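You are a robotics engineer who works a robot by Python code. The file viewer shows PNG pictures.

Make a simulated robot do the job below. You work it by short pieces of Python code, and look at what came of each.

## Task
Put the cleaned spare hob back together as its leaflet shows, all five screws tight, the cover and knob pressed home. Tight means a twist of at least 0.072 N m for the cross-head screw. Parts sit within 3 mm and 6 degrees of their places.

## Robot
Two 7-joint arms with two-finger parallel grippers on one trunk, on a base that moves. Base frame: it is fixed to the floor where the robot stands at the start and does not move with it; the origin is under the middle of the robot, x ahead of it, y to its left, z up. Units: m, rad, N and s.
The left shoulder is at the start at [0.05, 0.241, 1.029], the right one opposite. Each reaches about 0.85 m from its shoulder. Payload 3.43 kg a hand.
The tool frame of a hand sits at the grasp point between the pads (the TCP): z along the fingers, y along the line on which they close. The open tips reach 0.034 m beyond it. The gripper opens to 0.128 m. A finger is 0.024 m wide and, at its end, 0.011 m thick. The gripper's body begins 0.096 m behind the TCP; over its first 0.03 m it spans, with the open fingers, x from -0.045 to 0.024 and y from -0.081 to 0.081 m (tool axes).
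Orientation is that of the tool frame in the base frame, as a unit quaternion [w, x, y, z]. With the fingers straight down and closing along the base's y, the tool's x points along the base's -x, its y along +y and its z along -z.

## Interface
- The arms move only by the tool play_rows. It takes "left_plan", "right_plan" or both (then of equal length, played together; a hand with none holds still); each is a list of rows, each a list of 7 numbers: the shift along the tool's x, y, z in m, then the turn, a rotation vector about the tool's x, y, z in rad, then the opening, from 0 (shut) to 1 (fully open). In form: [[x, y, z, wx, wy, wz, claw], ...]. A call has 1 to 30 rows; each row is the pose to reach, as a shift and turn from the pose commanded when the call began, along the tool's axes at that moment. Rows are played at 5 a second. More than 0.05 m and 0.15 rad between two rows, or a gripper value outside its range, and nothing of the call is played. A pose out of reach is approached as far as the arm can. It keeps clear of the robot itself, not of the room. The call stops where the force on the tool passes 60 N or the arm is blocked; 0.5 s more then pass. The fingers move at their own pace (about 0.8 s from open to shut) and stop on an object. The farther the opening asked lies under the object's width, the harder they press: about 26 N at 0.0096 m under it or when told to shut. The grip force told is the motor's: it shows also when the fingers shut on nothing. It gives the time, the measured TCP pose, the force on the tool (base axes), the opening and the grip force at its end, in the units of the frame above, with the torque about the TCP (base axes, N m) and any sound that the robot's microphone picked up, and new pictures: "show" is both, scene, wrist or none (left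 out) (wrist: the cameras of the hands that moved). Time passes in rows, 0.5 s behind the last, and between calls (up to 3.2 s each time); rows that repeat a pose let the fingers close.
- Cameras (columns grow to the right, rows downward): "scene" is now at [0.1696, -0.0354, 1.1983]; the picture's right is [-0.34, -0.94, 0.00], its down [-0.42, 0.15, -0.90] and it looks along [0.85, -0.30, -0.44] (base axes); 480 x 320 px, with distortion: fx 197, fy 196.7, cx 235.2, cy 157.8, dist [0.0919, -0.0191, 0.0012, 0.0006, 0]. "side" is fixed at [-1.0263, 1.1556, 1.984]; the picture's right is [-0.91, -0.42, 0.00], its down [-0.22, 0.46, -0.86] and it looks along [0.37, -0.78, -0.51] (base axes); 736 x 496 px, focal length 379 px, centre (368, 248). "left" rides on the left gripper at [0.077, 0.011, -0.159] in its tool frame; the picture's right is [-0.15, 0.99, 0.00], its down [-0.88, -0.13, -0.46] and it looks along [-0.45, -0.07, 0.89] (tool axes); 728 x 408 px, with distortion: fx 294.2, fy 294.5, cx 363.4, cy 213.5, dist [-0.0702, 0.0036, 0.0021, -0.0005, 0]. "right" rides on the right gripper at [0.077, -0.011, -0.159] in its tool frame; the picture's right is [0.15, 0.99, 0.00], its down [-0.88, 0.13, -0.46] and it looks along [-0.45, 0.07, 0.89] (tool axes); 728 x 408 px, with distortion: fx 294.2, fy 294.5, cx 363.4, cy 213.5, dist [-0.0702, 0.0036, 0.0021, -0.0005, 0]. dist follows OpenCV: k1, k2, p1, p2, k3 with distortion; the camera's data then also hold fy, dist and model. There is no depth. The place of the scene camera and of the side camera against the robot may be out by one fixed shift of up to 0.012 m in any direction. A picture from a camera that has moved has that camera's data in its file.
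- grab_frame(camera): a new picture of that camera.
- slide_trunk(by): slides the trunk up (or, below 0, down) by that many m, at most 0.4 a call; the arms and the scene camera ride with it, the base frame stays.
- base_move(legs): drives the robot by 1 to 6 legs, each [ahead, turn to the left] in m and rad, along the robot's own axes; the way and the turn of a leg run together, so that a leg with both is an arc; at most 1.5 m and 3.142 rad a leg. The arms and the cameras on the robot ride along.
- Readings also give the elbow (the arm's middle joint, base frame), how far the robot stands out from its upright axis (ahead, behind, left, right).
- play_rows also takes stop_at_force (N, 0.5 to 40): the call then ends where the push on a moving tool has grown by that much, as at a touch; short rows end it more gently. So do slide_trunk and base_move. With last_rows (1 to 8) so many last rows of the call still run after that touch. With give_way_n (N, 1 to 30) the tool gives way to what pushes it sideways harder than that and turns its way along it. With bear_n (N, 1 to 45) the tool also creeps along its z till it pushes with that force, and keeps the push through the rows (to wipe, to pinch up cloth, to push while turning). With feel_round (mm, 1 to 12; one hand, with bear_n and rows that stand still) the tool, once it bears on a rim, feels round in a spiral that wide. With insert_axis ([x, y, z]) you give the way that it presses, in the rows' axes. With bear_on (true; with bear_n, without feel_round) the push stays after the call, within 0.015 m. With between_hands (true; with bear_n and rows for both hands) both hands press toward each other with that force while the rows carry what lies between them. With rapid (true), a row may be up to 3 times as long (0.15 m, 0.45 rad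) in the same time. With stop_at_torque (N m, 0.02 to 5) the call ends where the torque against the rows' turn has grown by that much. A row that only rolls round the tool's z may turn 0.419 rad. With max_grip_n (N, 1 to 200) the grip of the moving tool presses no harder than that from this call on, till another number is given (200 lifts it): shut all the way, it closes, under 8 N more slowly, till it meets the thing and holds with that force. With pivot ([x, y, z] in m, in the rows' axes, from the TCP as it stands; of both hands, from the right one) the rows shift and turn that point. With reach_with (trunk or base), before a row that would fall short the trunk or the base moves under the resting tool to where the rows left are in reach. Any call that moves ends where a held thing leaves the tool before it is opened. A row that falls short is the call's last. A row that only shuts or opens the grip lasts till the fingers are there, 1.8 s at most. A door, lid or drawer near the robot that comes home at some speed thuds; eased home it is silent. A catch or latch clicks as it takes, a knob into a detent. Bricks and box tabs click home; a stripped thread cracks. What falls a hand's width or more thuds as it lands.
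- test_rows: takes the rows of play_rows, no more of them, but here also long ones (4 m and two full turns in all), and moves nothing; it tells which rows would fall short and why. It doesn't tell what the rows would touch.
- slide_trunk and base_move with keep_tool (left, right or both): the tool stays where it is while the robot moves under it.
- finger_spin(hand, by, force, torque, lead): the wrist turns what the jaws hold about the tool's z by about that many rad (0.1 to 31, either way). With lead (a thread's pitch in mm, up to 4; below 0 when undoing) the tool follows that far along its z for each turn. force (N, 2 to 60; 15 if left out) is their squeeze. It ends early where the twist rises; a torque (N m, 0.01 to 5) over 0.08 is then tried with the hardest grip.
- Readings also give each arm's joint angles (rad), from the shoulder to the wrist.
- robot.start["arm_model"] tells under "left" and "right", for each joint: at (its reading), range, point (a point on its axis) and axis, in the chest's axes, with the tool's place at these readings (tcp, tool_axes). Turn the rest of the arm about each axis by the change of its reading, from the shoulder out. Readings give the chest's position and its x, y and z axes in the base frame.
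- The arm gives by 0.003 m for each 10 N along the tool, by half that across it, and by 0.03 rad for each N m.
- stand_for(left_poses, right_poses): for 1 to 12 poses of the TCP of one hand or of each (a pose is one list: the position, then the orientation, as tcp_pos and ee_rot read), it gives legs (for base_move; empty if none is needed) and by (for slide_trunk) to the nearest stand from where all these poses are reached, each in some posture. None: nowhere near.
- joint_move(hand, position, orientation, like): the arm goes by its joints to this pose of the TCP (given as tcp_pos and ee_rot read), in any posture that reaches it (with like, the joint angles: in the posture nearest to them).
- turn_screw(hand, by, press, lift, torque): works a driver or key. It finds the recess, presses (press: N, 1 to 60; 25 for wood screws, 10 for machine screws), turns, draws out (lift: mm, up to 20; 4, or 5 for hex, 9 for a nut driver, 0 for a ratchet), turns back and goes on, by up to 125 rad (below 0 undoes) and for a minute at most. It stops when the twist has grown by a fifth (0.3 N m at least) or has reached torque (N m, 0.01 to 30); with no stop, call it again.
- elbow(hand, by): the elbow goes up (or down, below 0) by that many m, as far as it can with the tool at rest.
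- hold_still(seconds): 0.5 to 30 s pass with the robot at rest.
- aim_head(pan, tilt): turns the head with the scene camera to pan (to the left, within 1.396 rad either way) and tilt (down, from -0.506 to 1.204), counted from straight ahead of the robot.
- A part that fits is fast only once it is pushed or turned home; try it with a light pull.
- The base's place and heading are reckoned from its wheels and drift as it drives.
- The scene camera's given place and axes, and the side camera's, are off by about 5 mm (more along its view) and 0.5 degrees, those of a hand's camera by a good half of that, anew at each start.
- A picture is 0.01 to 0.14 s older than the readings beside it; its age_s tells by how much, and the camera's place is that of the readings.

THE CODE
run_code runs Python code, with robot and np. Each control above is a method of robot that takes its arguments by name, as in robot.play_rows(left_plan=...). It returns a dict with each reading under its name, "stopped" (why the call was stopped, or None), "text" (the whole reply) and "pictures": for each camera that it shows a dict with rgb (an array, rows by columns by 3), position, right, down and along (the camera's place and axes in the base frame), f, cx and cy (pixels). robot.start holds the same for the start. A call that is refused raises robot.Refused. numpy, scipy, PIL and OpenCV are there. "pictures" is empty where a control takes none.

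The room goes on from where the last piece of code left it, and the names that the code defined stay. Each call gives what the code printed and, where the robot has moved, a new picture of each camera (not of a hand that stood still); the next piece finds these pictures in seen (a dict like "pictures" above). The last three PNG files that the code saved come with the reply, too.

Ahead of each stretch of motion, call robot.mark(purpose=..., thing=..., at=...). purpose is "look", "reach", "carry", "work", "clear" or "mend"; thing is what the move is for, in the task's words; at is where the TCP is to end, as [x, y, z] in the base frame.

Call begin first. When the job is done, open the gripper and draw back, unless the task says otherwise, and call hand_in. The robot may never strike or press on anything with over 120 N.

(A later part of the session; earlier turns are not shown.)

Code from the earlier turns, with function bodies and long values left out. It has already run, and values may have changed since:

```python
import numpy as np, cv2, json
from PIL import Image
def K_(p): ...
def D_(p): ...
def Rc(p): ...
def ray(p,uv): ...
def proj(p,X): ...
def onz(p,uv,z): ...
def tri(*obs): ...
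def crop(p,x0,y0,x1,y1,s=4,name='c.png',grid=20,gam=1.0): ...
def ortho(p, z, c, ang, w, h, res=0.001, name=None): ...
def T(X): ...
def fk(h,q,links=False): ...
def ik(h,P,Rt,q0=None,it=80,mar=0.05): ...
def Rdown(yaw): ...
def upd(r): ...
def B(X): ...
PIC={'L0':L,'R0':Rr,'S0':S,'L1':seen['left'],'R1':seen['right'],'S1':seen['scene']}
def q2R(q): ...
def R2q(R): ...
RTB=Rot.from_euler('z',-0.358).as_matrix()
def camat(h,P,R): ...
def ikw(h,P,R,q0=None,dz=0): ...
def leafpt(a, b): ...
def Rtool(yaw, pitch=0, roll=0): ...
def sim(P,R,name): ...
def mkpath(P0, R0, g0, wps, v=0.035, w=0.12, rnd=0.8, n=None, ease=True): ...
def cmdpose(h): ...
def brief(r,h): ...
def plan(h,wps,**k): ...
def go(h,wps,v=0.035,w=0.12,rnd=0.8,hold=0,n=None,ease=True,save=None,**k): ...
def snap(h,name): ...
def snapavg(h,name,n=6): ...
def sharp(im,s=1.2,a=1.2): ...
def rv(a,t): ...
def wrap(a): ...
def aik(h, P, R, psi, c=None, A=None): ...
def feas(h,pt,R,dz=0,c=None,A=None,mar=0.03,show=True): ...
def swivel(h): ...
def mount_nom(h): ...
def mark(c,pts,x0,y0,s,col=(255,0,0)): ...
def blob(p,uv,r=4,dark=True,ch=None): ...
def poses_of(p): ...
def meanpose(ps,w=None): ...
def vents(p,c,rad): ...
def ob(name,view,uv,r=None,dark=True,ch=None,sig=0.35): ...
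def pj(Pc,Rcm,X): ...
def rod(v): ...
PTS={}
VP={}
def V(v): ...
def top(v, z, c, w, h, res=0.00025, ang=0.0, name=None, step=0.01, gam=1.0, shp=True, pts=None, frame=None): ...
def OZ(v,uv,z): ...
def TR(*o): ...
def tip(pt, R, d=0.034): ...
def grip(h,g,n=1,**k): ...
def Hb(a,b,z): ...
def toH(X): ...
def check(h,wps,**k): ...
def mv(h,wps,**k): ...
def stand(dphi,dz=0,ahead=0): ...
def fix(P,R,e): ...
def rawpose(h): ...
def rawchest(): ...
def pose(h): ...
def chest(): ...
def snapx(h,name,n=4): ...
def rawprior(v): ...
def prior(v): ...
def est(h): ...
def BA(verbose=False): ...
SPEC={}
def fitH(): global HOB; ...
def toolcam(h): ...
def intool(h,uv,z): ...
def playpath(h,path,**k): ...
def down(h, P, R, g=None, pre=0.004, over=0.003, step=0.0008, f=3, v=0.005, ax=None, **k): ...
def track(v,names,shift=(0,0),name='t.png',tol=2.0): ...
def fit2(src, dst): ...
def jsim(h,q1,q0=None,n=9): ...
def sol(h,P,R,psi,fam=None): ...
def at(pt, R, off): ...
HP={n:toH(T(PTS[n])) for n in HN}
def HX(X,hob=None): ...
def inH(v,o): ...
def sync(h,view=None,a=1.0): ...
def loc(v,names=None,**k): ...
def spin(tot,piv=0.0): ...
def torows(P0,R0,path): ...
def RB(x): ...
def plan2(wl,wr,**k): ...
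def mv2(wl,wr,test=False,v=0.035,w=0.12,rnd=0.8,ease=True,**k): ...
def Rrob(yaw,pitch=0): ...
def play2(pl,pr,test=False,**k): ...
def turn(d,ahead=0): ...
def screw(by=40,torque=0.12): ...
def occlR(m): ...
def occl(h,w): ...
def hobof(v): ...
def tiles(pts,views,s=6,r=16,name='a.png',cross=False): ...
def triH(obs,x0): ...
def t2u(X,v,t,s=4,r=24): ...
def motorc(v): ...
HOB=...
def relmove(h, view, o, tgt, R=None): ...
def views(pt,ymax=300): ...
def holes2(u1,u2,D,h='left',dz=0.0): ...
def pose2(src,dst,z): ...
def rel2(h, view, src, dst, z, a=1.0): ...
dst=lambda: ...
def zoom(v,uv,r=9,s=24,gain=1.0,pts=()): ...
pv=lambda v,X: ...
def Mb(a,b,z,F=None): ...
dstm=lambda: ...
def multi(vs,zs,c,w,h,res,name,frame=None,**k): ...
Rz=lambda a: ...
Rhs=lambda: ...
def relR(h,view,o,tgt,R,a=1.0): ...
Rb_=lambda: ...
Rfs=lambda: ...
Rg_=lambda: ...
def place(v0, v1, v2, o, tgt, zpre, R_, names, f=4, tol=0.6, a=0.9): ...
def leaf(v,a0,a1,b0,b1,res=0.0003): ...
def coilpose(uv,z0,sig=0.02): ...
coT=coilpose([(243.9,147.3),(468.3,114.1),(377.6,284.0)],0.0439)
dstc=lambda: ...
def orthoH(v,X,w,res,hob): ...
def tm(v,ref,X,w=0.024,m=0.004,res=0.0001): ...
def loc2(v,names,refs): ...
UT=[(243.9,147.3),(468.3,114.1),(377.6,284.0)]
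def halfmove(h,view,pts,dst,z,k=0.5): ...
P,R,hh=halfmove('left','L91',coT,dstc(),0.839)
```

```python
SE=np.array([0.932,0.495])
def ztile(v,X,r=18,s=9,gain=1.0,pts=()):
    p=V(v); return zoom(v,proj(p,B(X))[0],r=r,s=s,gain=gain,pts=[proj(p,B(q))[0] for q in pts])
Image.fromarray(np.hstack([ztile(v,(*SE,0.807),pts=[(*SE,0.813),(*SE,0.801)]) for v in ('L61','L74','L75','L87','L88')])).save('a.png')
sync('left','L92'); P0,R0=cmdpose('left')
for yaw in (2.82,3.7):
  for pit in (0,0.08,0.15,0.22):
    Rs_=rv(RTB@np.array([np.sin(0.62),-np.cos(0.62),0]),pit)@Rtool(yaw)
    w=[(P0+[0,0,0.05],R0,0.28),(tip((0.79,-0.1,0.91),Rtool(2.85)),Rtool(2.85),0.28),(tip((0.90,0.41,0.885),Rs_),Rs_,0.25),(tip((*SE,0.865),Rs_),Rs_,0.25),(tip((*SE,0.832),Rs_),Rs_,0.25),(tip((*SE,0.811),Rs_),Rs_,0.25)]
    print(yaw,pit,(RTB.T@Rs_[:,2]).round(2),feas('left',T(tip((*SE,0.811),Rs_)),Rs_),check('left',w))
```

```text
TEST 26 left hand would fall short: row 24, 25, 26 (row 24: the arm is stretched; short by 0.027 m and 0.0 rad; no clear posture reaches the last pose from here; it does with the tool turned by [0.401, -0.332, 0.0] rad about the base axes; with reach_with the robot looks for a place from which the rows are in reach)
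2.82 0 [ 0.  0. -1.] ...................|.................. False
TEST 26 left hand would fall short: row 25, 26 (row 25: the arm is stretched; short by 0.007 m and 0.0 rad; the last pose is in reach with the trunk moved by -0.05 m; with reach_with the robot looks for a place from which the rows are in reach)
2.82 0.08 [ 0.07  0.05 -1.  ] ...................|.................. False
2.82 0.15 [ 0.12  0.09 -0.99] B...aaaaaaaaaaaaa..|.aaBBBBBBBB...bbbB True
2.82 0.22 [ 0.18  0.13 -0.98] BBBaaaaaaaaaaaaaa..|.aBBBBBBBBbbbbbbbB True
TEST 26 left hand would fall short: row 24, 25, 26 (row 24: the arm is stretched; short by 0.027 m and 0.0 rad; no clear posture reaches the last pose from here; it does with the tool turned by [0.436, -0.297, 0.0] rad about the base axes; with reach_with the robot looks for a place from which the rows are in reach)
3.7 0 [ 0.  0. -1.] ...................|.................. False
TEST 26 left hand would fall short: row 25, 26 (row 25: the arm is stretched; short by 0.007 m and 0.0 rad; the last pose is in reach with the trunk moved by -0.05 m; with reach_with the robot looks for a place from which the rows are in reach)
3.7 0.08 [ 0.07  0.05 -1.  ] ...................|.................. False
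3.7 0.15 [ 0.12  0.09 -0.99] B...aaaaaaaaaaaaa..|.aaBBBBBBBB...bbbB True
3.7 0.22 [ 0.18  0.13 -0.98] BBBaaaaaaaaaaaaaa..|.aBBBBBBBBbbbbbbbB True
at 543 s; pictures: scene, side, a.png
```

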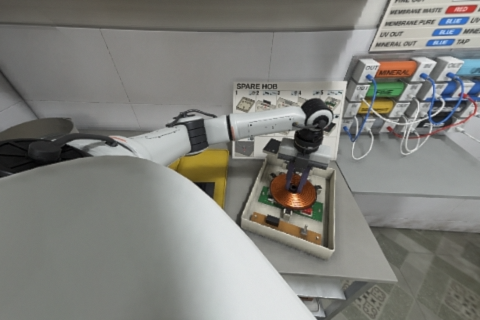

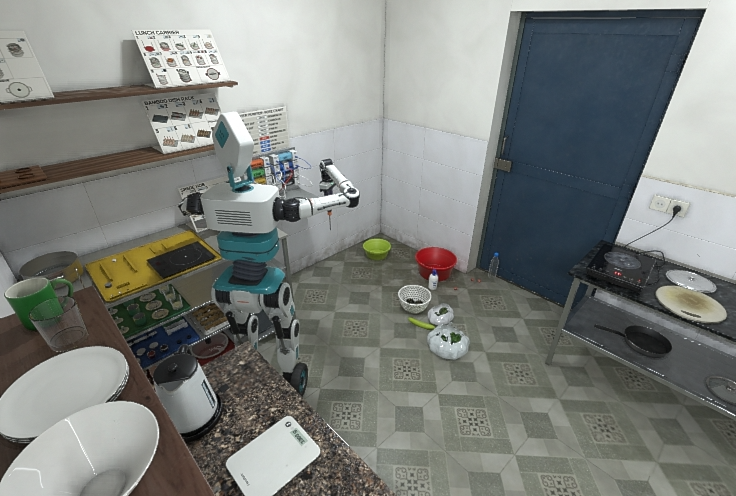

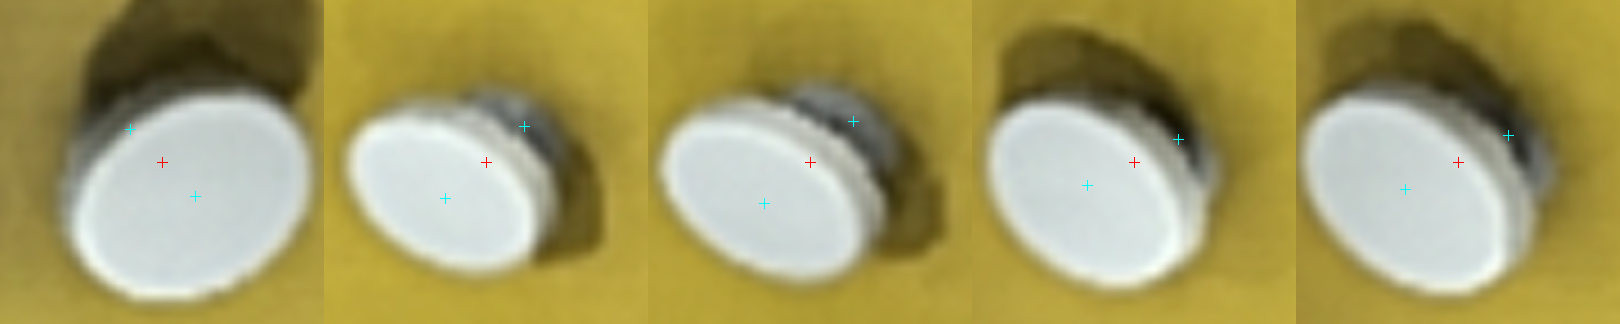

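```python
for n in ('tabL','tabR','tabF','mbH1','mbH2'): SPEC['_'+n]=SPEC.pop(n,None)
pit=0.17; Rse=Rtool(3.70,-pit); SE=np.array([0.9322,0.4952])
w=[(P0+[0,0,0.05],R0,0.27),(tip((0.79,-0.1,0.91),Rtool(2.95)),Rtool(2.95),0.27),(tip((0.90,0.41,0.885),Rtool(3.6,-pit)),Rtool(3.6,-pit),0.24),(tip((*SE,0.865),Rse),Rse,0.24),(tip((*SE,0.828),Rse),Rse,0.24)]
ok=check('left',w+[(tip((*SE,0.809),Rse),Rse,0.24)]); print(ok)
if ok:
    robot.mark(purpose='clear',thing='coil',at=(P0+[0,0,0.05]).tolist())
    r=grip('left',0.27)
    robot.mark(purpose='reach',thing='sensor cap',at=tip((*SE,0.811),Rse).tolist())
    r=mv('left',w,v=0.04); snapx('left','L93'); P,R=prior('L93'); print(T(P+0.034*R[:,2]))
    multi(('L93',),(0.8127,),SE,0.06,0.06,0.0001,'a.png',pts=[SE])
```

```text
True
left T [ 0.7686 -0.199   0.8815] z [ 0.002  0.002 -1.   ] xang 2.821 F [-0.7136  0.4804 -0.1   ] M [0.02, 0.01, -0.01] w 0.0344 gf 0.1 q [0.977, 0.74, -0.958, 1.449, -2.019, 1.688, 1.119]
  stopped: None | left joints allow a turn about the tool's z of: [4.189, -2.094]
left T [0.9291 0.4909 0.8613] z [ 0.144  0.087 -0.986] xang -2.592 F [-0.5734  0.1058 -0.1   ] M [0.01, 0.03, -0.01] w 0.0306 gf 0.1 q [0.974, 1.716, -2.012, 0.681, -0.646, 0.906, 0.14]
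  stopped: None | left joints allow a turn about the tool's z of: [3.142, -2.967]
  err mm [ 1.8 -1.2 -0.2] rot [-0.0009  0.0007 -0.0093]
[0.9342 0.4936 0.8285]
at 549 s; pictures: scene, left, side, a.png
```

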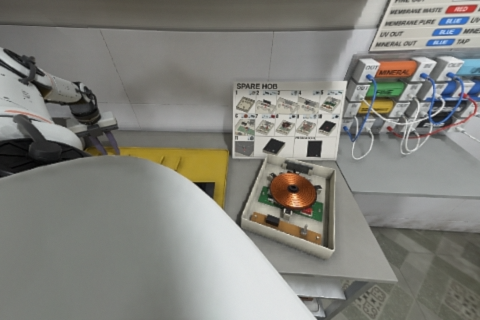

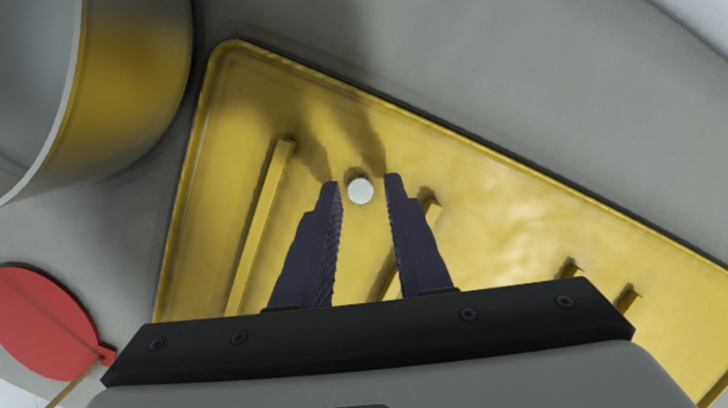

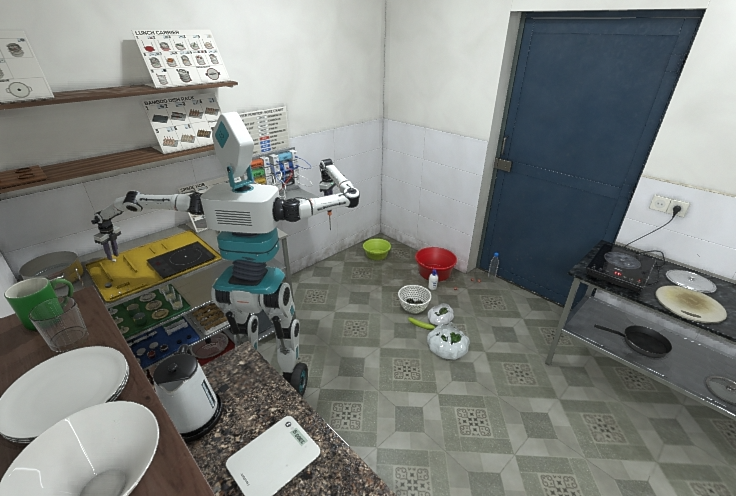

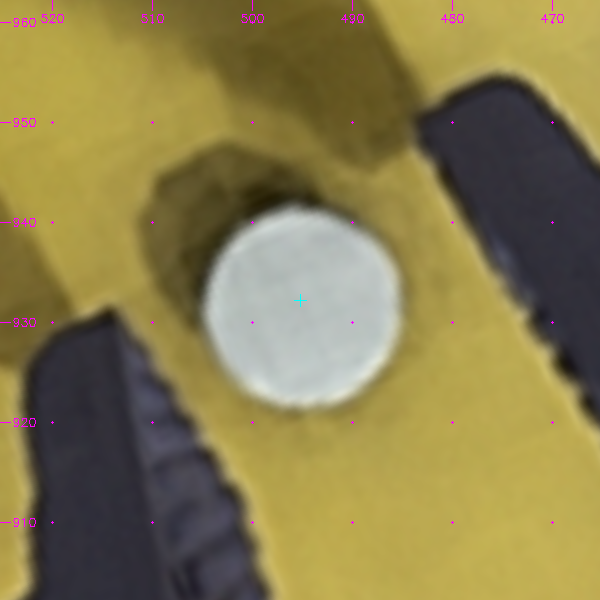

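```python
sync('left',None,0.65); SE=np.array([0.9314,0.495])
r=mv('left',[(tip((*SE,0.8108),Rse),Rse,0.21)],v=0.005,stop_at_force=4); snapx('left','L94'); P,R=prior('L94'); print(T(P+0.034*R[:,2]))
im=top('L94',0.8127,SE,0.05,0.05,0.0001,name='a.png',pts=[SE])
u=blob(PIC['L94'],proj(V('L94'),B((*SE,0.8127)))[0],16,False,(0,-1,1.2)); X=OZ('L94',u,0.8127); print(u,X,R.T@(B(X)-P))
```

```text
left T [0.9267 0.4926 0.8446] z [ 0.144  0.091 -0.985] xang -2.584 F [0.1523 0.1637 0.7   ] M [0.01, 0.0, -0.01] w 0.0276 gf 0.0 q [0.977, 1.663, -2.145, 0.639, -0.492, 0.871, 0.087]
  stopped: None | left joints allow a turn about the tool's z of: [3.142, -2.967]
  err mm [0.2 0.6 0.3] rot [ 0.0012 -0.0007 -0.001 ]
[0.9323 0.4953 0.8114]
(362.47, 194.88) [0.9313 0.4949 0.8127] [-0.0008 -0.0002  0.0326]
at 550 s; pictures: scene, left, side, a.png
```

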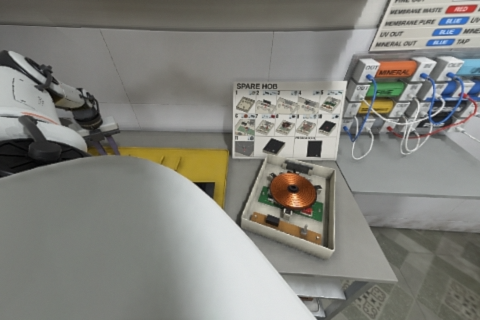

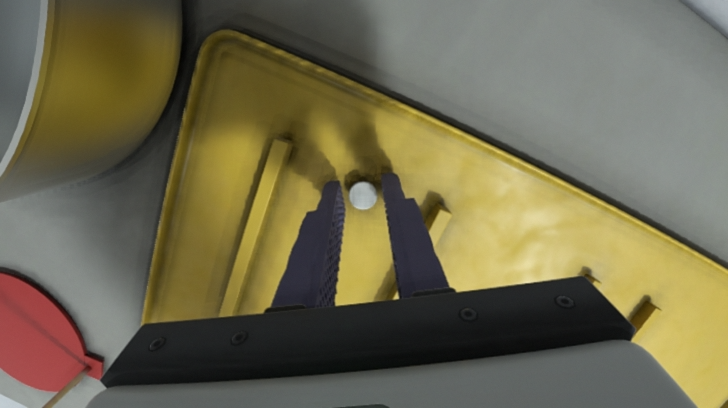

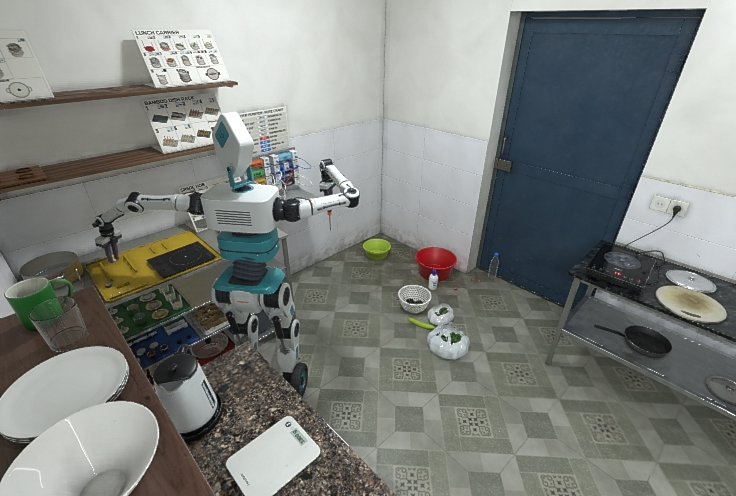

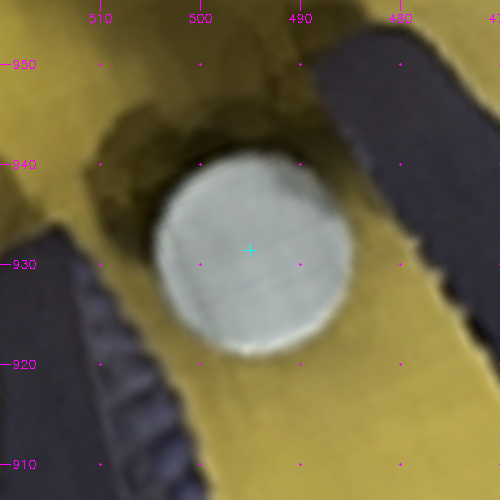

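```python
r=grip('left',0.0,n=2,max_grip_n=7); snapx('left','L95'); P,R=prior('L95')
u95=blob(PIC['L95'],u,16,False,(0,-1,1.2)); X=OZ('L95',u95,0.8127); seT=R.T@(B(X)-P); print(u95,X,seT); R95=R
assert 0.018<r['left_gripper_width']<0.0215
Rsh=lambda:Rz(HOB[1]+np.pi-3.70)@R95
P0,R0=cmdpose('left'); Re=Rsh(); Pe=at(Hb(-0.0004,-0.0002,0.857),Re,seT)
R1=Rtool(3.55,-pit);R2=Rtool(2.9,-pit)
w=[(P0+RTB@np.array([-0.003,-0.002,0.04]),R0,0),(at((0.90,0.40,0.89),R1,seT),R1,0),(at((0.785,-0.11,0.91),R2,seT),R2,0),(Pe+[0,0,0.045],Re,0),(Pe+[0,0,0.018],Re,0)]
ok=check('left',w+[(Pe,Re,0)]); print(ok)
if ok:
    robot.mark(purpose='carry',thing='sensor cap',at=Pe.tolist())
    r=mv('left',w); snapx('left','L96'); loc2('L96',['v6','v9','vent5'],{'gL':'L63','gR':'L63'}); print(inH('L96',seT))
    a1=top('L96',inH('L96',seT)[2]/1000,(0,0),0.05,0.05,0.0001,frame=HOB,pts=[inH('L96',seT)/1000])
    a2=top('L96',0.854,(0,0),0.05,0.05,0.0001,frame=HOB,pts=[(0,0)])
    Image.fromarray(np.hstack([a1,a2])).save('a.png')
```

```text
left T [0.9273 0.4928 0.8431] z [ 0.143  0.092 -0.985] xang -2.585 F [ 0.1402 -0.3746 -0.2   ] M [0.0, 0.02, 0.01] w 0.0192 gf 6.8 q [0.976, 1.662, -2.149, 0.637, -0.485, 0.869, 0.086]
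  stopped: None | left joints allow a turn about the tool's z of: [3.142, -2.967]
(357.2, 197.59) [0.9283 0.4975 0.8127] [-0.0016 -0.004   0.031 ]
True
left T [ 0.7636 -0.1987  0.9051] z [ 0.161 -0.057 -0.985] xang 2.827 F [ 0.0108 -1.1704  0.1   ] M [-0.02, -0.01, -0.01] w 0.0192 gf 6.8 q [0.942, 0.777, -0.932, 1.658, -2.161, 1.703, 1.25]
  stopped: None | left joints allow a turn about the tool's z of: [4.363, -2.094]
  err mm [ 1.6  2.2 -0.8] rot [-0.0044  0.0013  0.0055]
gL [0.8 0.2] 0.79
gR [1.  0.2] 0.86
L96 hob moved [ 0.8 -0.3  1.7] view [-0.  0.  0.] res [0.1 0.1 0.1 0.1 0.1] HOB [ 0.7681 -0.1984] -0.3196
[ -0.2004   0.8547 874.5015]
at 557 s; pictures: scene, left, side, t.png, a.png
```

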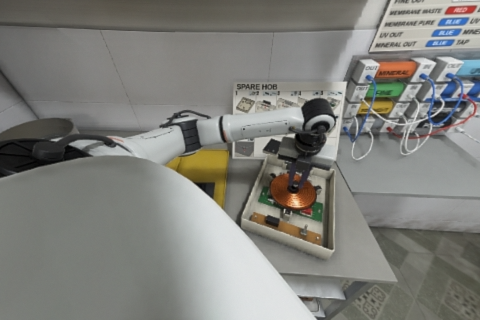

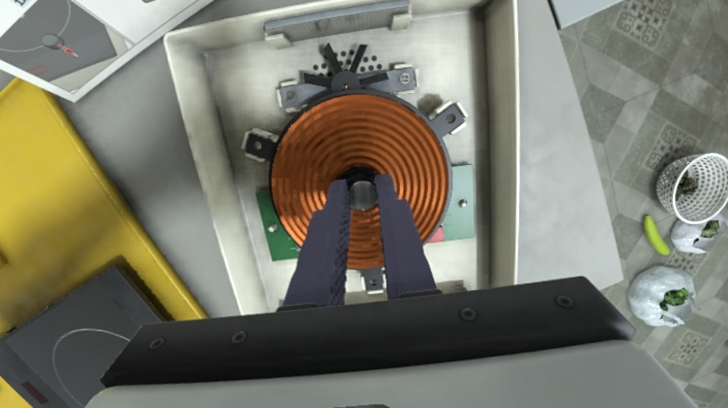

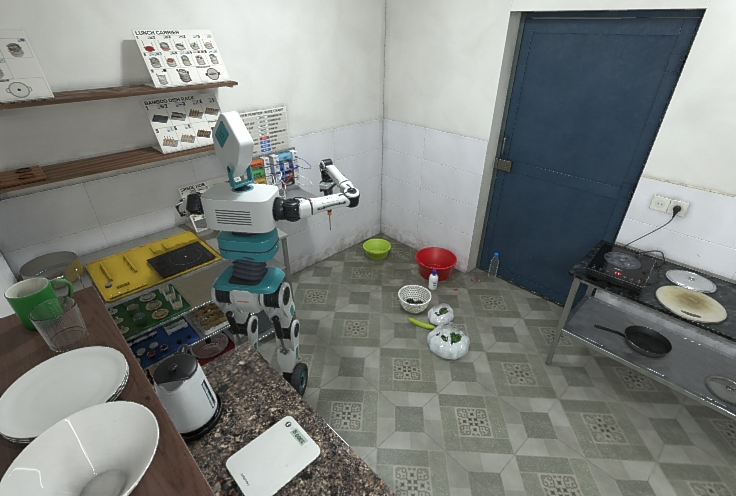

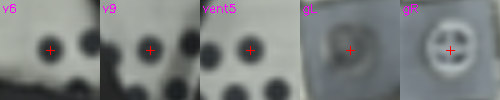

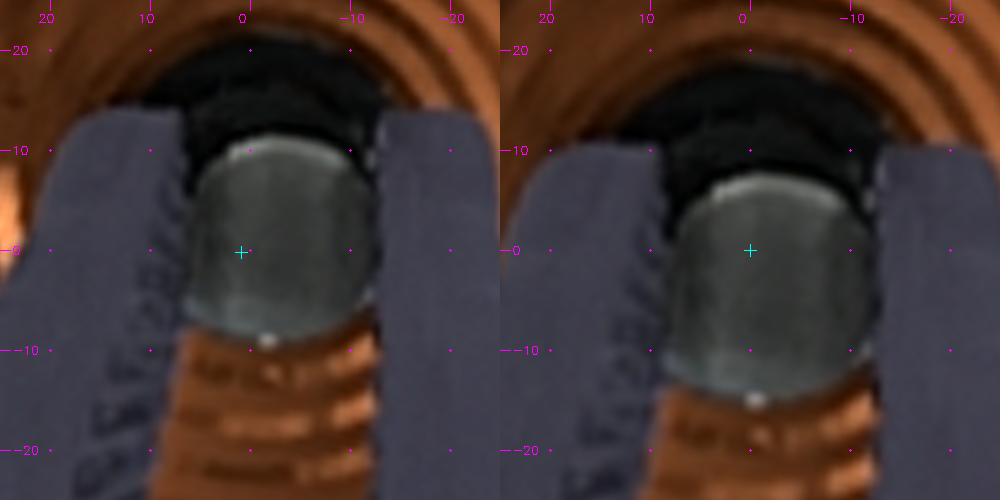

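```python
P,R=VP['L96']; seT=R.T@(B(Hb(0.0006,-0.0032,0.8745))-P); print(seT)
uu=proj(toolcam('left'),seT)[0]
Image.fromarray(np.hstack([zoom(v,uu,r=22,s=11,gain=g) for v,g in (('L94',1),('L95',1.3),('L96',2))])).save('a.png')
# the coil's middle from its three tab holes
for n in ('postL','postR','postF'): print(n,pv('L96',HP[n]+[0,0,0.003]).round(1))
Image.fromarray(np.hstack([zoom('L96',pv('L96',HP[n]+[0,0,0.003]),r=14,s=14,gain=1.5) for n in ('postL','postR','postF')])).save('b.png')
```

```text
[-0.0008  0.      0.0312]
postL [256.6 145.1]
postR [450.8 117.5]
postF [373.5 282.1]
at 557 s; pictures: a.png, b.png
```

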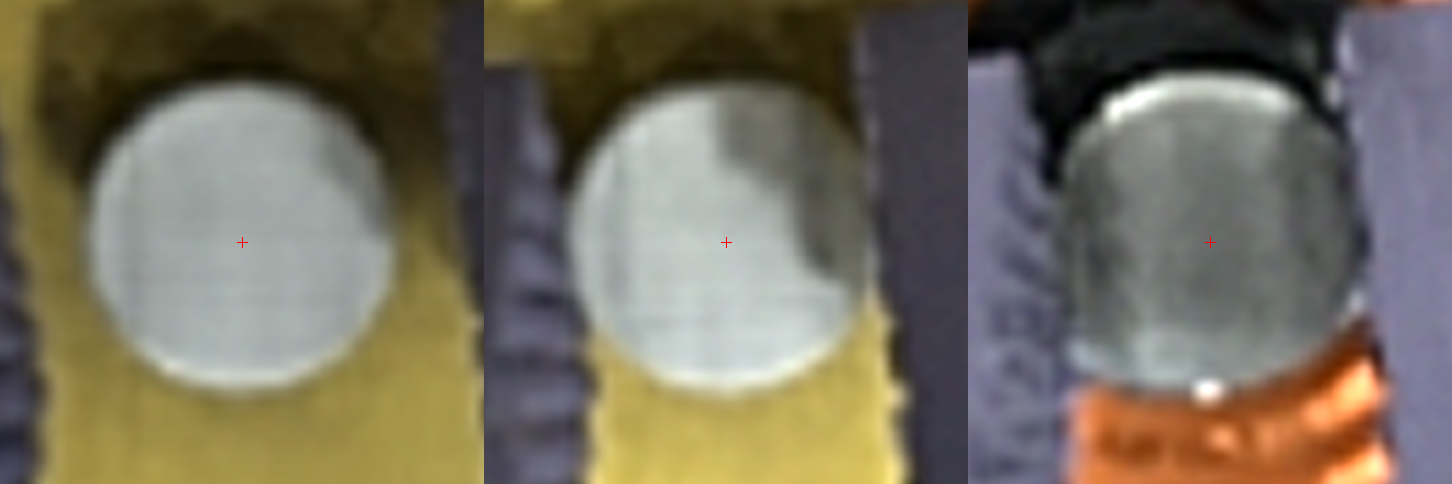

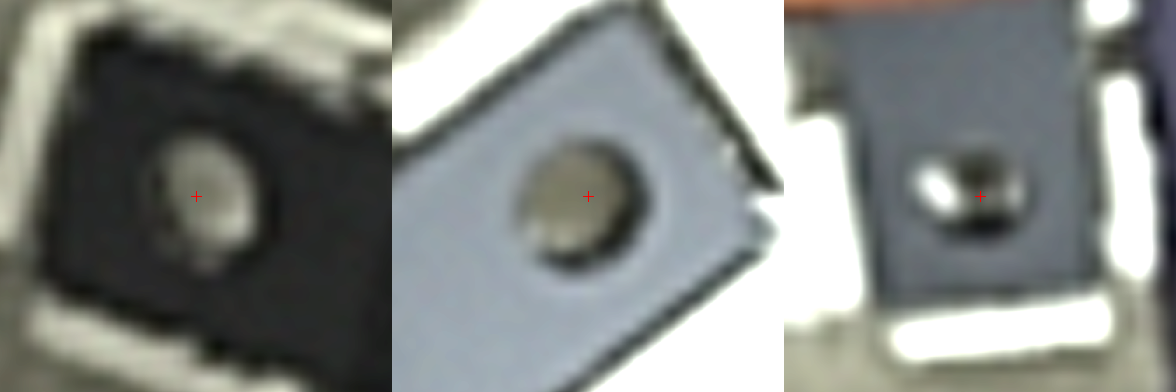

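```python
tg=[Hb(-0.0003,0.0001,0)]
P,R,hh=halfmove('left','L96',[seT],tg,0.869,k=0.75)
r=mv('left',[(P,R,0)],v=0.002,stop_at_force=4); snapx('left','L97'); loc2('L97',['v6','v9','vent5'],{'gL':'L63','gR':'L63'}); x=inH('L97',seT); print(x)
if np.linalg.norm(x[:2]-[-0.3,0.1])<1.2:
    P,R,hh=halfmove('left','L97',[seT],[Hb(-0.0003,0.0001,0)],0.859,k=0.5)
    r=down('left',P,R,0,pre=hh-0.001,over=0.004,step=0.0008,f=4,v=0.002)
    snapx('left','L98'); loc2('L98',['v6','v9','vent5'],{'gL':'L63','gR':'L63'}); print(inH('L98',seT))
    Image.fromarray(zoom('L98',uu,r=36,s=11,gain=2)).save('a.png')
```

```text
left T [ 0.7633 -0.1978  0.9   ] z [ 0.163 -0.056 -0.985] xang 2.830 F [-0.3746 -0.1402  0.5   ] M [0.01, 0.01, -0.01] w 0.0192 gf 7.0 q [0.929, 0.784, -0.934, 1.662, -2.164, 1.689, 1.248]
  stopped: None | left joints allow a turn about the tool's z of: [4.363, -2.094]
  err mm [ 1.1  0.5 -0.4] rot [-0.0046 -0.0005  0.0081]
gL [-0.1 -0.8] 0.79
gR [-0.1 -0.9] 0.86
L97 hob moved [-0.4 -0.8  0.1] view [ 0.   0.  -0.1] res [0.  0.1 0.1 0.1 0. ] HOB [ 0.7678 -0.1992] -0.3196
[  0.6828  -0.2001 869.3684]
left T [ 0.7633 -0.1979  0.8926] z [ 0.163 -0.056 -0.985] xang 2.830 F [-0.3976  0.4919  0.6   ] M [0.01, 0.01, -0.03] w 0.0192 gf 7.3 q [0.918, 0.782, -0.939, 1.653, -2.173, 1.674, 1.246]
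  stopped: stopped in row 12 (left hand): the force on the tool changed by as much as was asked; the commanded pose now lies on the row's line, as far along as the tool got | left joints allow a turn about the tool's z of: [4.363, -2.094] / stopped in row 12 (left hand): the force on the tool changed by as much as was asked; the commanded pose now lies on the row's line, as far along as the tool got
gL [0.4 0.1] 0.78
gR [0.5 0. ] 0.88
L98 hob moved [ 0.4 -0.2  1.1] view [-0.   0.  -0.1] res [0.  0.  0.1 0.1 0. ] HOB [ 0.7682 -0.1994] -0.3185
[  0.4294  -0.4277 861.7313]
at 561 s; pictures: scene, left, side, t.png, a.png
```

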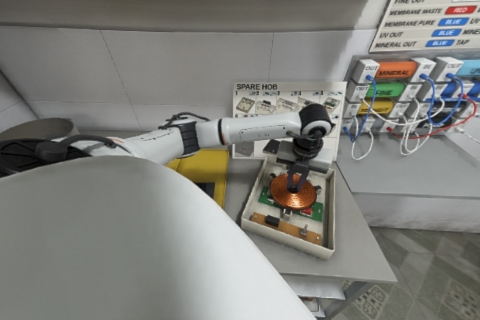

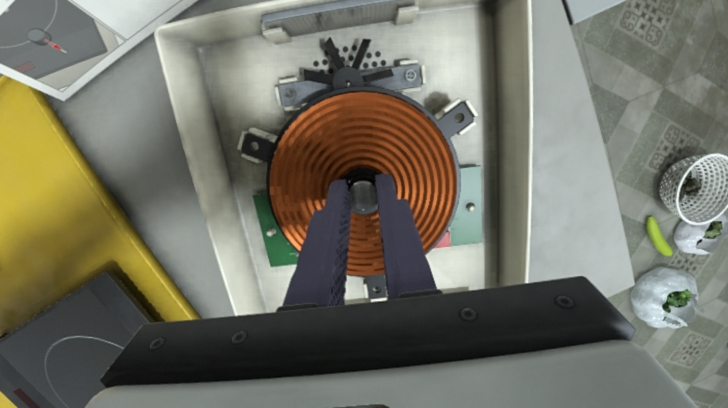

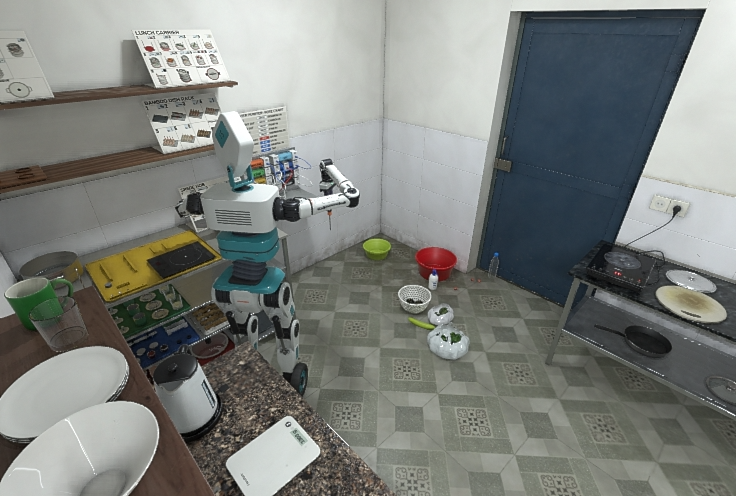

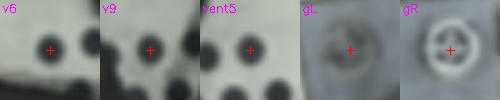

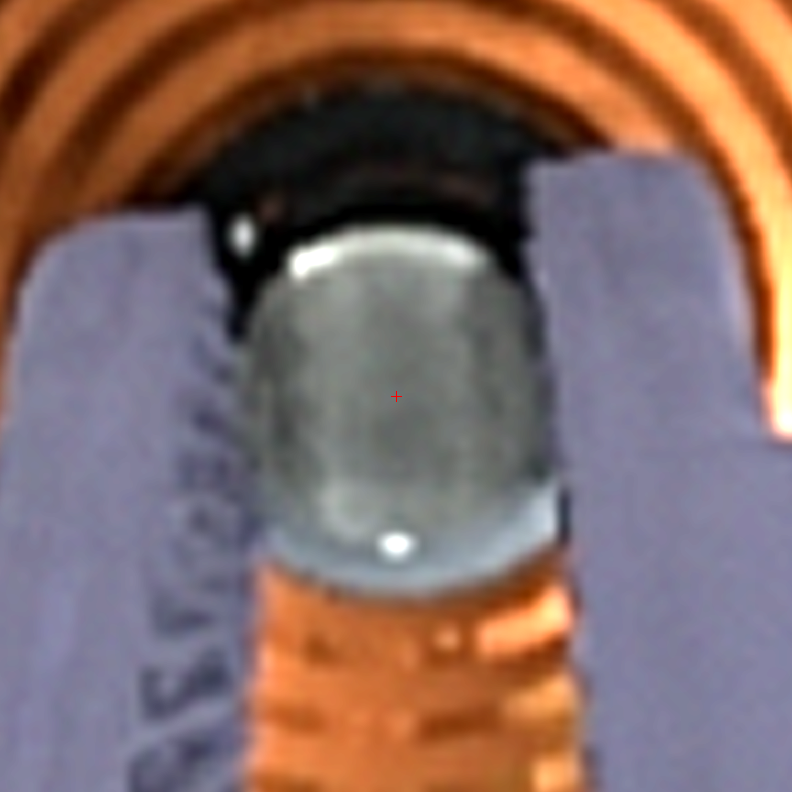

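```python
robot.mark(purpose='clear',thing='sensor cap',at=pose('left')[0].tolist())
sync('left','L98'); P0,R0=cmdpose('left')
r=playpath('left',[(P0,R0,0.21),(P0+[0,0,0.004],R0,0.21),(P0+[0,0,0.008],R0,0.21)])
snapx('left','L99'); loc2('L99',['v6','v9','vent5'],{'gL':'L63','gR':'L63'}); print(inH('L99',(0,0,0.0374)))
multi(('L99',),(0.857,),(0,0),0.05,0.05,0.00007,'a.png',frame='H',pts=[(0,0)],gam=0.7)
```

```text
left T [ 0.7633 -0.1961  0.9002] z [ 0.163 -0.056 -0.985] xang 2.830 F [ 0.7729  0.5027 -0.1   ] M [0.01, -0.04, -0.03] w 0.0271 gf 0.0 q [0.929, 0.787, -0.934, 1.663, -2.164, 1.689, 1.248]
  stopped: None | left joints allow a turn about the tool's z of: [4.363, -2.094]
gL [-0.1  1. ] 0.8
gR [-0.1  0.9] 0.84
L99 hob moved [ 0.2  0.9 -0.4] view [-0.  -0.  -0.1] res [0.1 0.  0.1 0.1 0. ] HOB [ 0.7683 -0.1985] -0.3189
[  1.9941   0.1503 863.167 ]
at 562 s; pictures: scene, left, side, t.png, a.png
```

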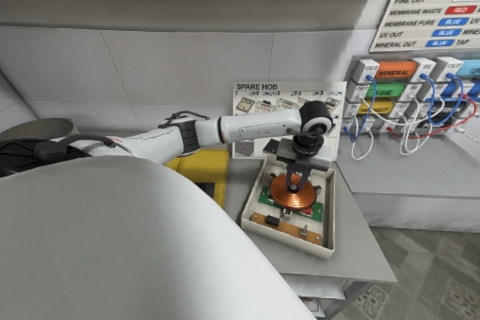

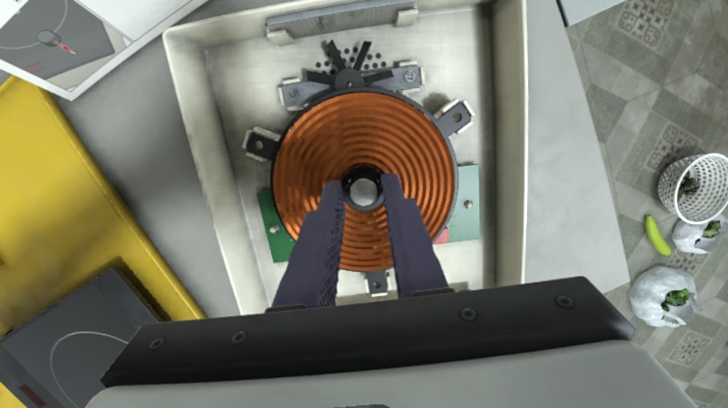

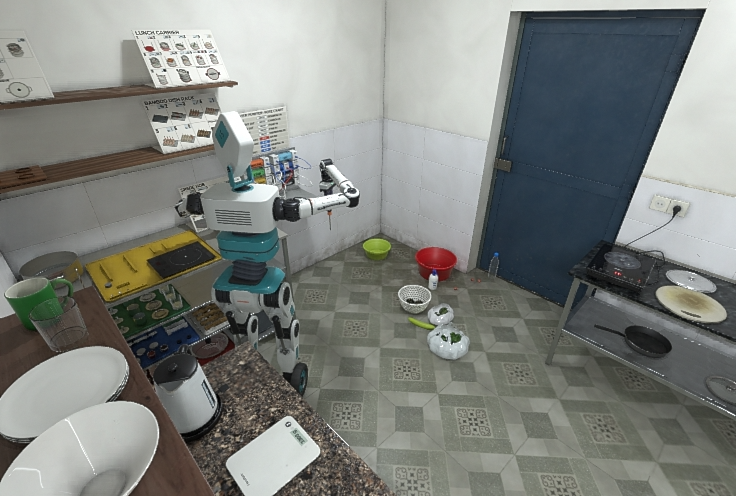

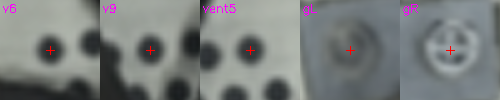

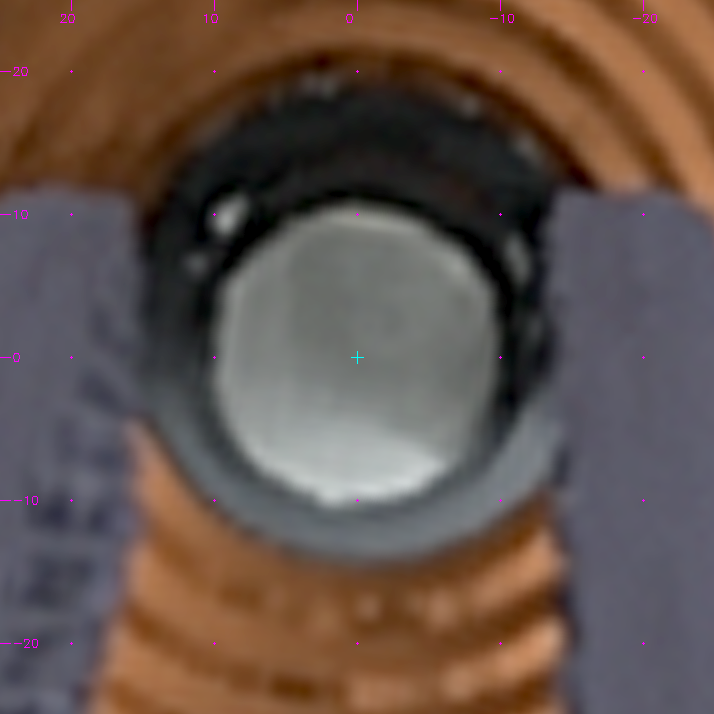

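```python
Rv_=Rtool(2.75); Pp=at(Hb(0,0,0.857),Rv_,(0,0,0.0374))
robot.mark(purpose='work',thing='sensor cap',at=Pp.tolist())
sync('left','L99'); P0,R0=cmdpose('left')
path=mkpath(P0,R0,0.21,[(Pp+[0,0,0.005],Rv_,0.02)],w=0.06,ease=False)+[(Pp+[0,0,0.005-0.001*i],Rv_,0.02) for i in range(1,10)]
r=playpath('left',path,stop_at_force=5,max_grip_n=200)
snapx('left','L100'); loc2('L100',['v6','v9','vent5'],{'gL':'L63','gR':'L63'}); print(inH('L100',(0,0,0.0374)))
```

```text
left T [ 0.7674 -0.1994  0.8934] z [ 0.     0.004 -1.   ] xang 2.746 F [-0.1873 -0.0701  0.9   ] M [0.0, -0.01, 0.04] w 0.0027 gf 0.1 q [0.977, 0.73, -0.925, 1.454, -2.028, 1.728, 1.04]
  stopped: stopped in row 13 (left hand): the force on the tool changed by as much as was asked; the commanded pose now lies on the row's line, as far along as the tool got | left joints allow a turn about the tool's z of: [4.014, -2.094] / heard: snap / stopped in row 13 (left hand): the force on the tool changed by as much as was asked; the commanded pose now lies on the row's line, as far along as the tool got
gL [-0.4 -0.1] 0.75
gR [-0.6 -0.4] 0.88
L100 hob moved [-0.6 -0.  -1.5] view [ 0.  -0.  -0.2] res [0.2 0.1 0.1 0.3 0.1] HOB [ 0.7677 -0.1985] -0.3204
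[  0.6301  -0.368  855.8357]
at 566 s; pictures: scene, left, side, t.png
```

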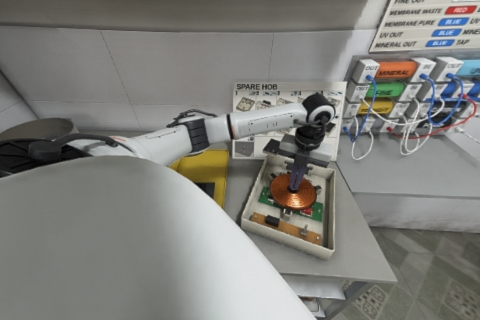

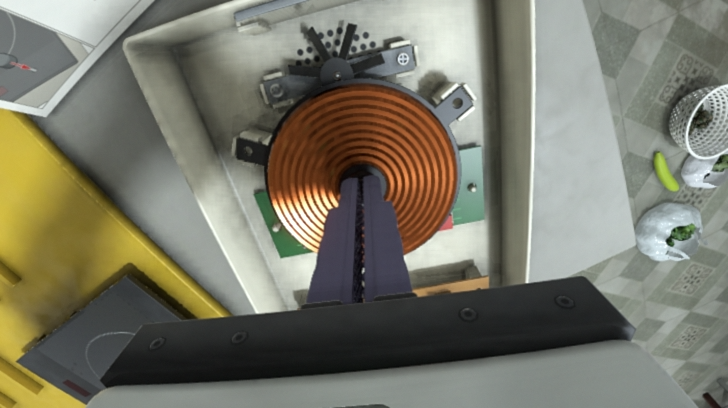

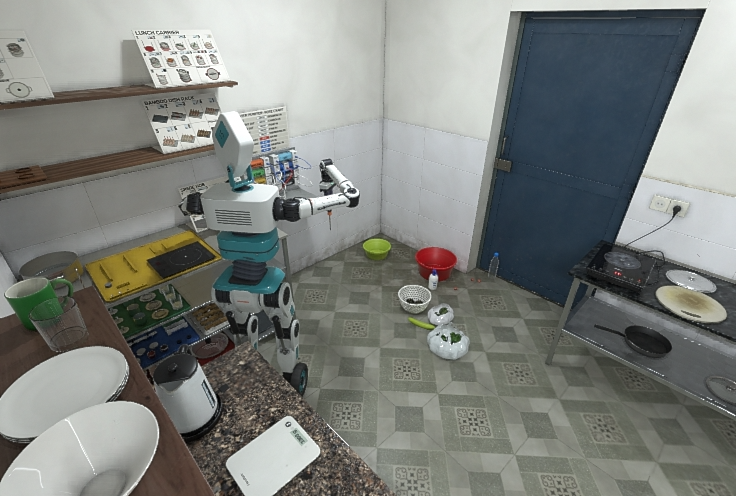

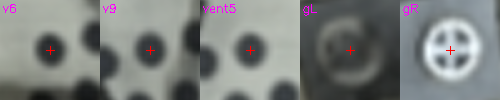

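```python
for v in ('L21','L22','L23','L24','L25','L26','L27','L28','L29','L30','L31','L32','L33','L34','L35','L36','L37','L38','L39'):
    P,R=VP[v] if v in VP else prior(v); Rt=RTB.T@R; print(v,T(P+0.034*R[:,2]).round(4),'yaw %.2f'%np.arctan2(-Rt[1,0],-Rt[0,0]),PIC[v]['w'],PIC[v]['q'])
Image.fromarray(np.hstack([zoom(v,(362.4,192),r=22,s=8,gain=1.2) for v in ('L23','L24','L26','L35')])).save('a.png')
S2=T(PTS['scr2'])[:2]; Rs=Rtool(1.57); sync('left','L100'); P0,R0=cmdpose('left')
w=[(P0+[0,0,0.04],R0,0.05),(tip((0.78,-0.08,0.905),Rtool(2.6)),Rtool(2.6),0.14),(tip((0.72,0.33,0.90),Rtool(1.9)),Rtool(1.9),0.14),(tip((0.60,0.49,0.885),Rs),Rs,0.14),(tip((*S2,0.865),Rs),Rs,0.14),(tip((*S2,0.835),Rs),Rs,0.14)]
print(S2,check('left',w+[(tip((*S2,0.816),Rs),Rs,0.14)],v=0.04))
```

```text
L21 [0.5705 0.4494 0.8337] yaw 1.57 0.0183 [0.834, 2.564, -2.293, 1.969, -0.948, 0.393, -1.943]
L22 [0.5671 0.4496 0.8169] yaw 1.57 0.0183 [0.836, 2.496, -2.354, 1.951, -0.883, 0.316, -1.99]
L23 [0.5673 0.4497 0.8169] yaw 1.57 0.008 [0.836, 2.496, -2.354, 1.951, -0.883, 0.314, -1.99]
L24 [0.5674 0.4483 0.8374] yaw 1.57 0.008 [0.75, 2.519, -2.313, 1.979, -0.731, 0.325, -2.121]
L25 [0.7811 0.3202 0.9041] yaw 1.46 0.008 [0.26, 2.32, -1.431, 1.834, -0.658, 0.623, -1.674]
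L26 [ 0.8332 -0.2681  0.8396] yaw 2.86 0.008 [1.161, 0.515, -1.03, 0.866, -2.047, 1.574, 0.888]
L27 [ 0.8294 -0.2705  0.8339] yaw 2.86 0.008 [1.157, 0.497, -1.037, 0.85, -2.053, 1.567, 0.89]
L28 [ 0.8303 -0.2698  0.8263] yaw 2.86 0.008 [1.147, 0.496, -1.04, 0.843, -2.054, 1.552, 0.887]
L29 [ 0.8301 -0.2662  0.8253] yaw 2.88 0.008 [1.145, 0.511, -1.059, 0.866, -2.042, 1.548, 0.922]
L30 [ 0.8306 -0.2673  0.8246] yaw -0.85 0.008 [1.262, 0.531, -1.347, 0.831, -1.815, 1.449, -2.784]
L31 [ 0.8306 -0.2673  0.8246] yaw -0.85 0.0163 [1.262, 0.534, -1.347, 0.836, -1.815, 1.449, -2.784]
L32 [ 0.8295 -0.2679  0.8244] yaw 2.22 0.016 [1.243, 0.552, -1.316, 0.873, -1.834, 1.445, 0.291]
L33 [0.5697 0.4853 0.8323] yaw 1.57 0.0177 [0.841, 2.515, -2.358, 1.834, -0.675, 0.408, -2.229]
L34 [0.5657 0.4826 0.8167] yaw 1.57 0.0177 [0.874, 2.484, -2.402, 1.827, -0.688, 0.368, -2.218]
L35 [0.5678 0.4818 0.8283] yaw 1.57 0.0079 [0.845, 2.506, -2.368, 1.843, -0.684, 0.391, -2.217]
L36 [ 0.8584 -0.1806  0.8394] yaw -2.03 0.0079 [1.058, 0.791, -1.019, 1.143, -1.962, 1.573, 2.283]
L37 [ 0.8571 -0.1808  0.8324] yaw -2.03 0.0079 [1.047, 0.787, -1.023, 1.136, -1.965, 1.559, 2.281]
L38 [ 0.8578 -0.1796  0.8266] yaw -2.03 0.0079 [1.038, 0.785, -1.025, 1.129, -1.967, 1.546, 2.276]
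L39 [ 0.8568 -0.1789  0.8244] yaw -0.65 0.0181 [1.194, 0.833, -1.333, 1.133, -1.78, 1.424, -2.585]
[0.5662 0.5183] True
at 566 s; pictures: scene, side, a.png
```

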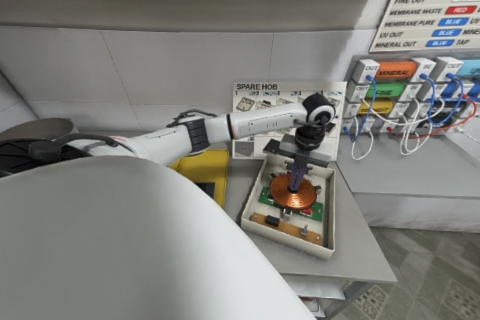

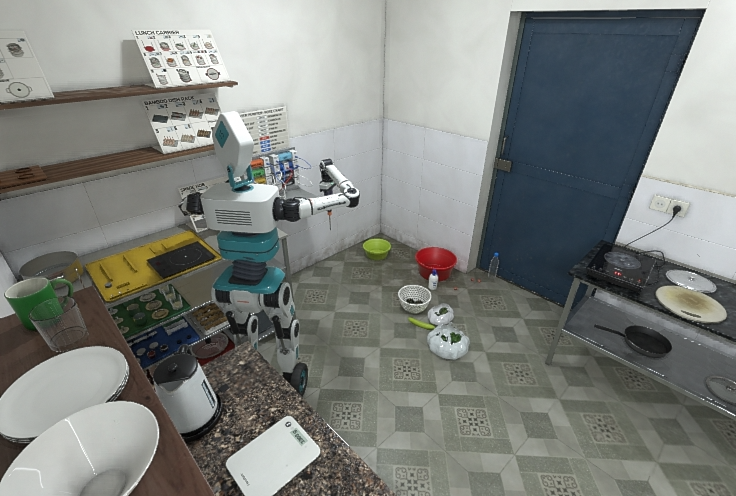

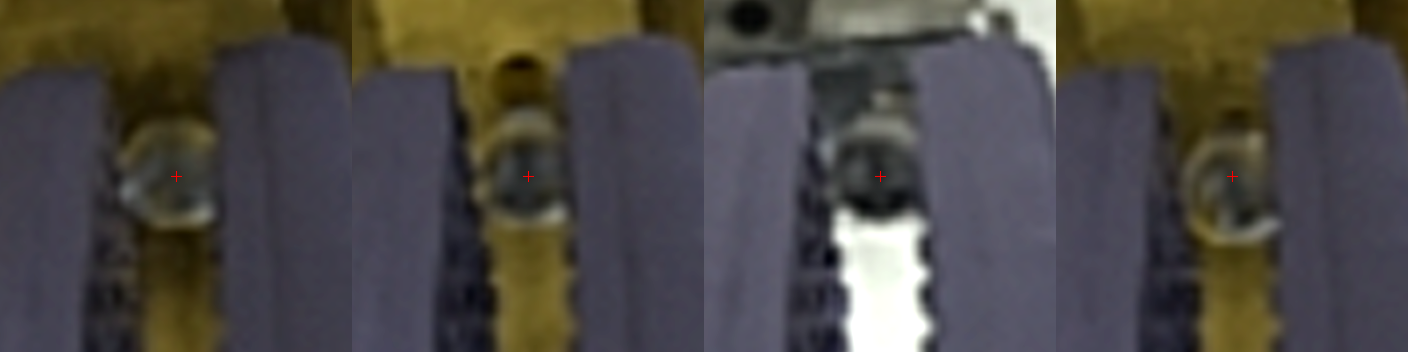

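```python
robot.mark(purpose='reach',thing='coil screw 1',at=tip((*S2,0.8167),Rs).tolist())
r=mv('left',w,v=0.04); snapx('left','L101'); P,R=prior('L101'); print(T(P+0.034*R[:,2]))
multi(('L101',),(0.8176,),S2,0.05,0.04,0.00007,'a.png',pts=[S2])
```

```text
left T [0.5666 0.5198 0.8686] z [ 0.002 -0.004 -1.   ] xang 1.570 F [0.316  0.0115 0.2   ] M [0.0, 0.0, 0.04] w 0.0177 gf 0.1 q [0.85, 2.487, -2.361, 1.726, -0.552, 0.478, -2.372]
  stopped: None | left joints allow a turn about the tool's z of: [0.698, -6.283]
  err mm [ 0.4  1.4 -0.4] rot [-0.0039 -0.0021 -0.0004]
[0.5675 0.5194 0.8345]
at 571 s; pictures: scene, left, side, a.png
```

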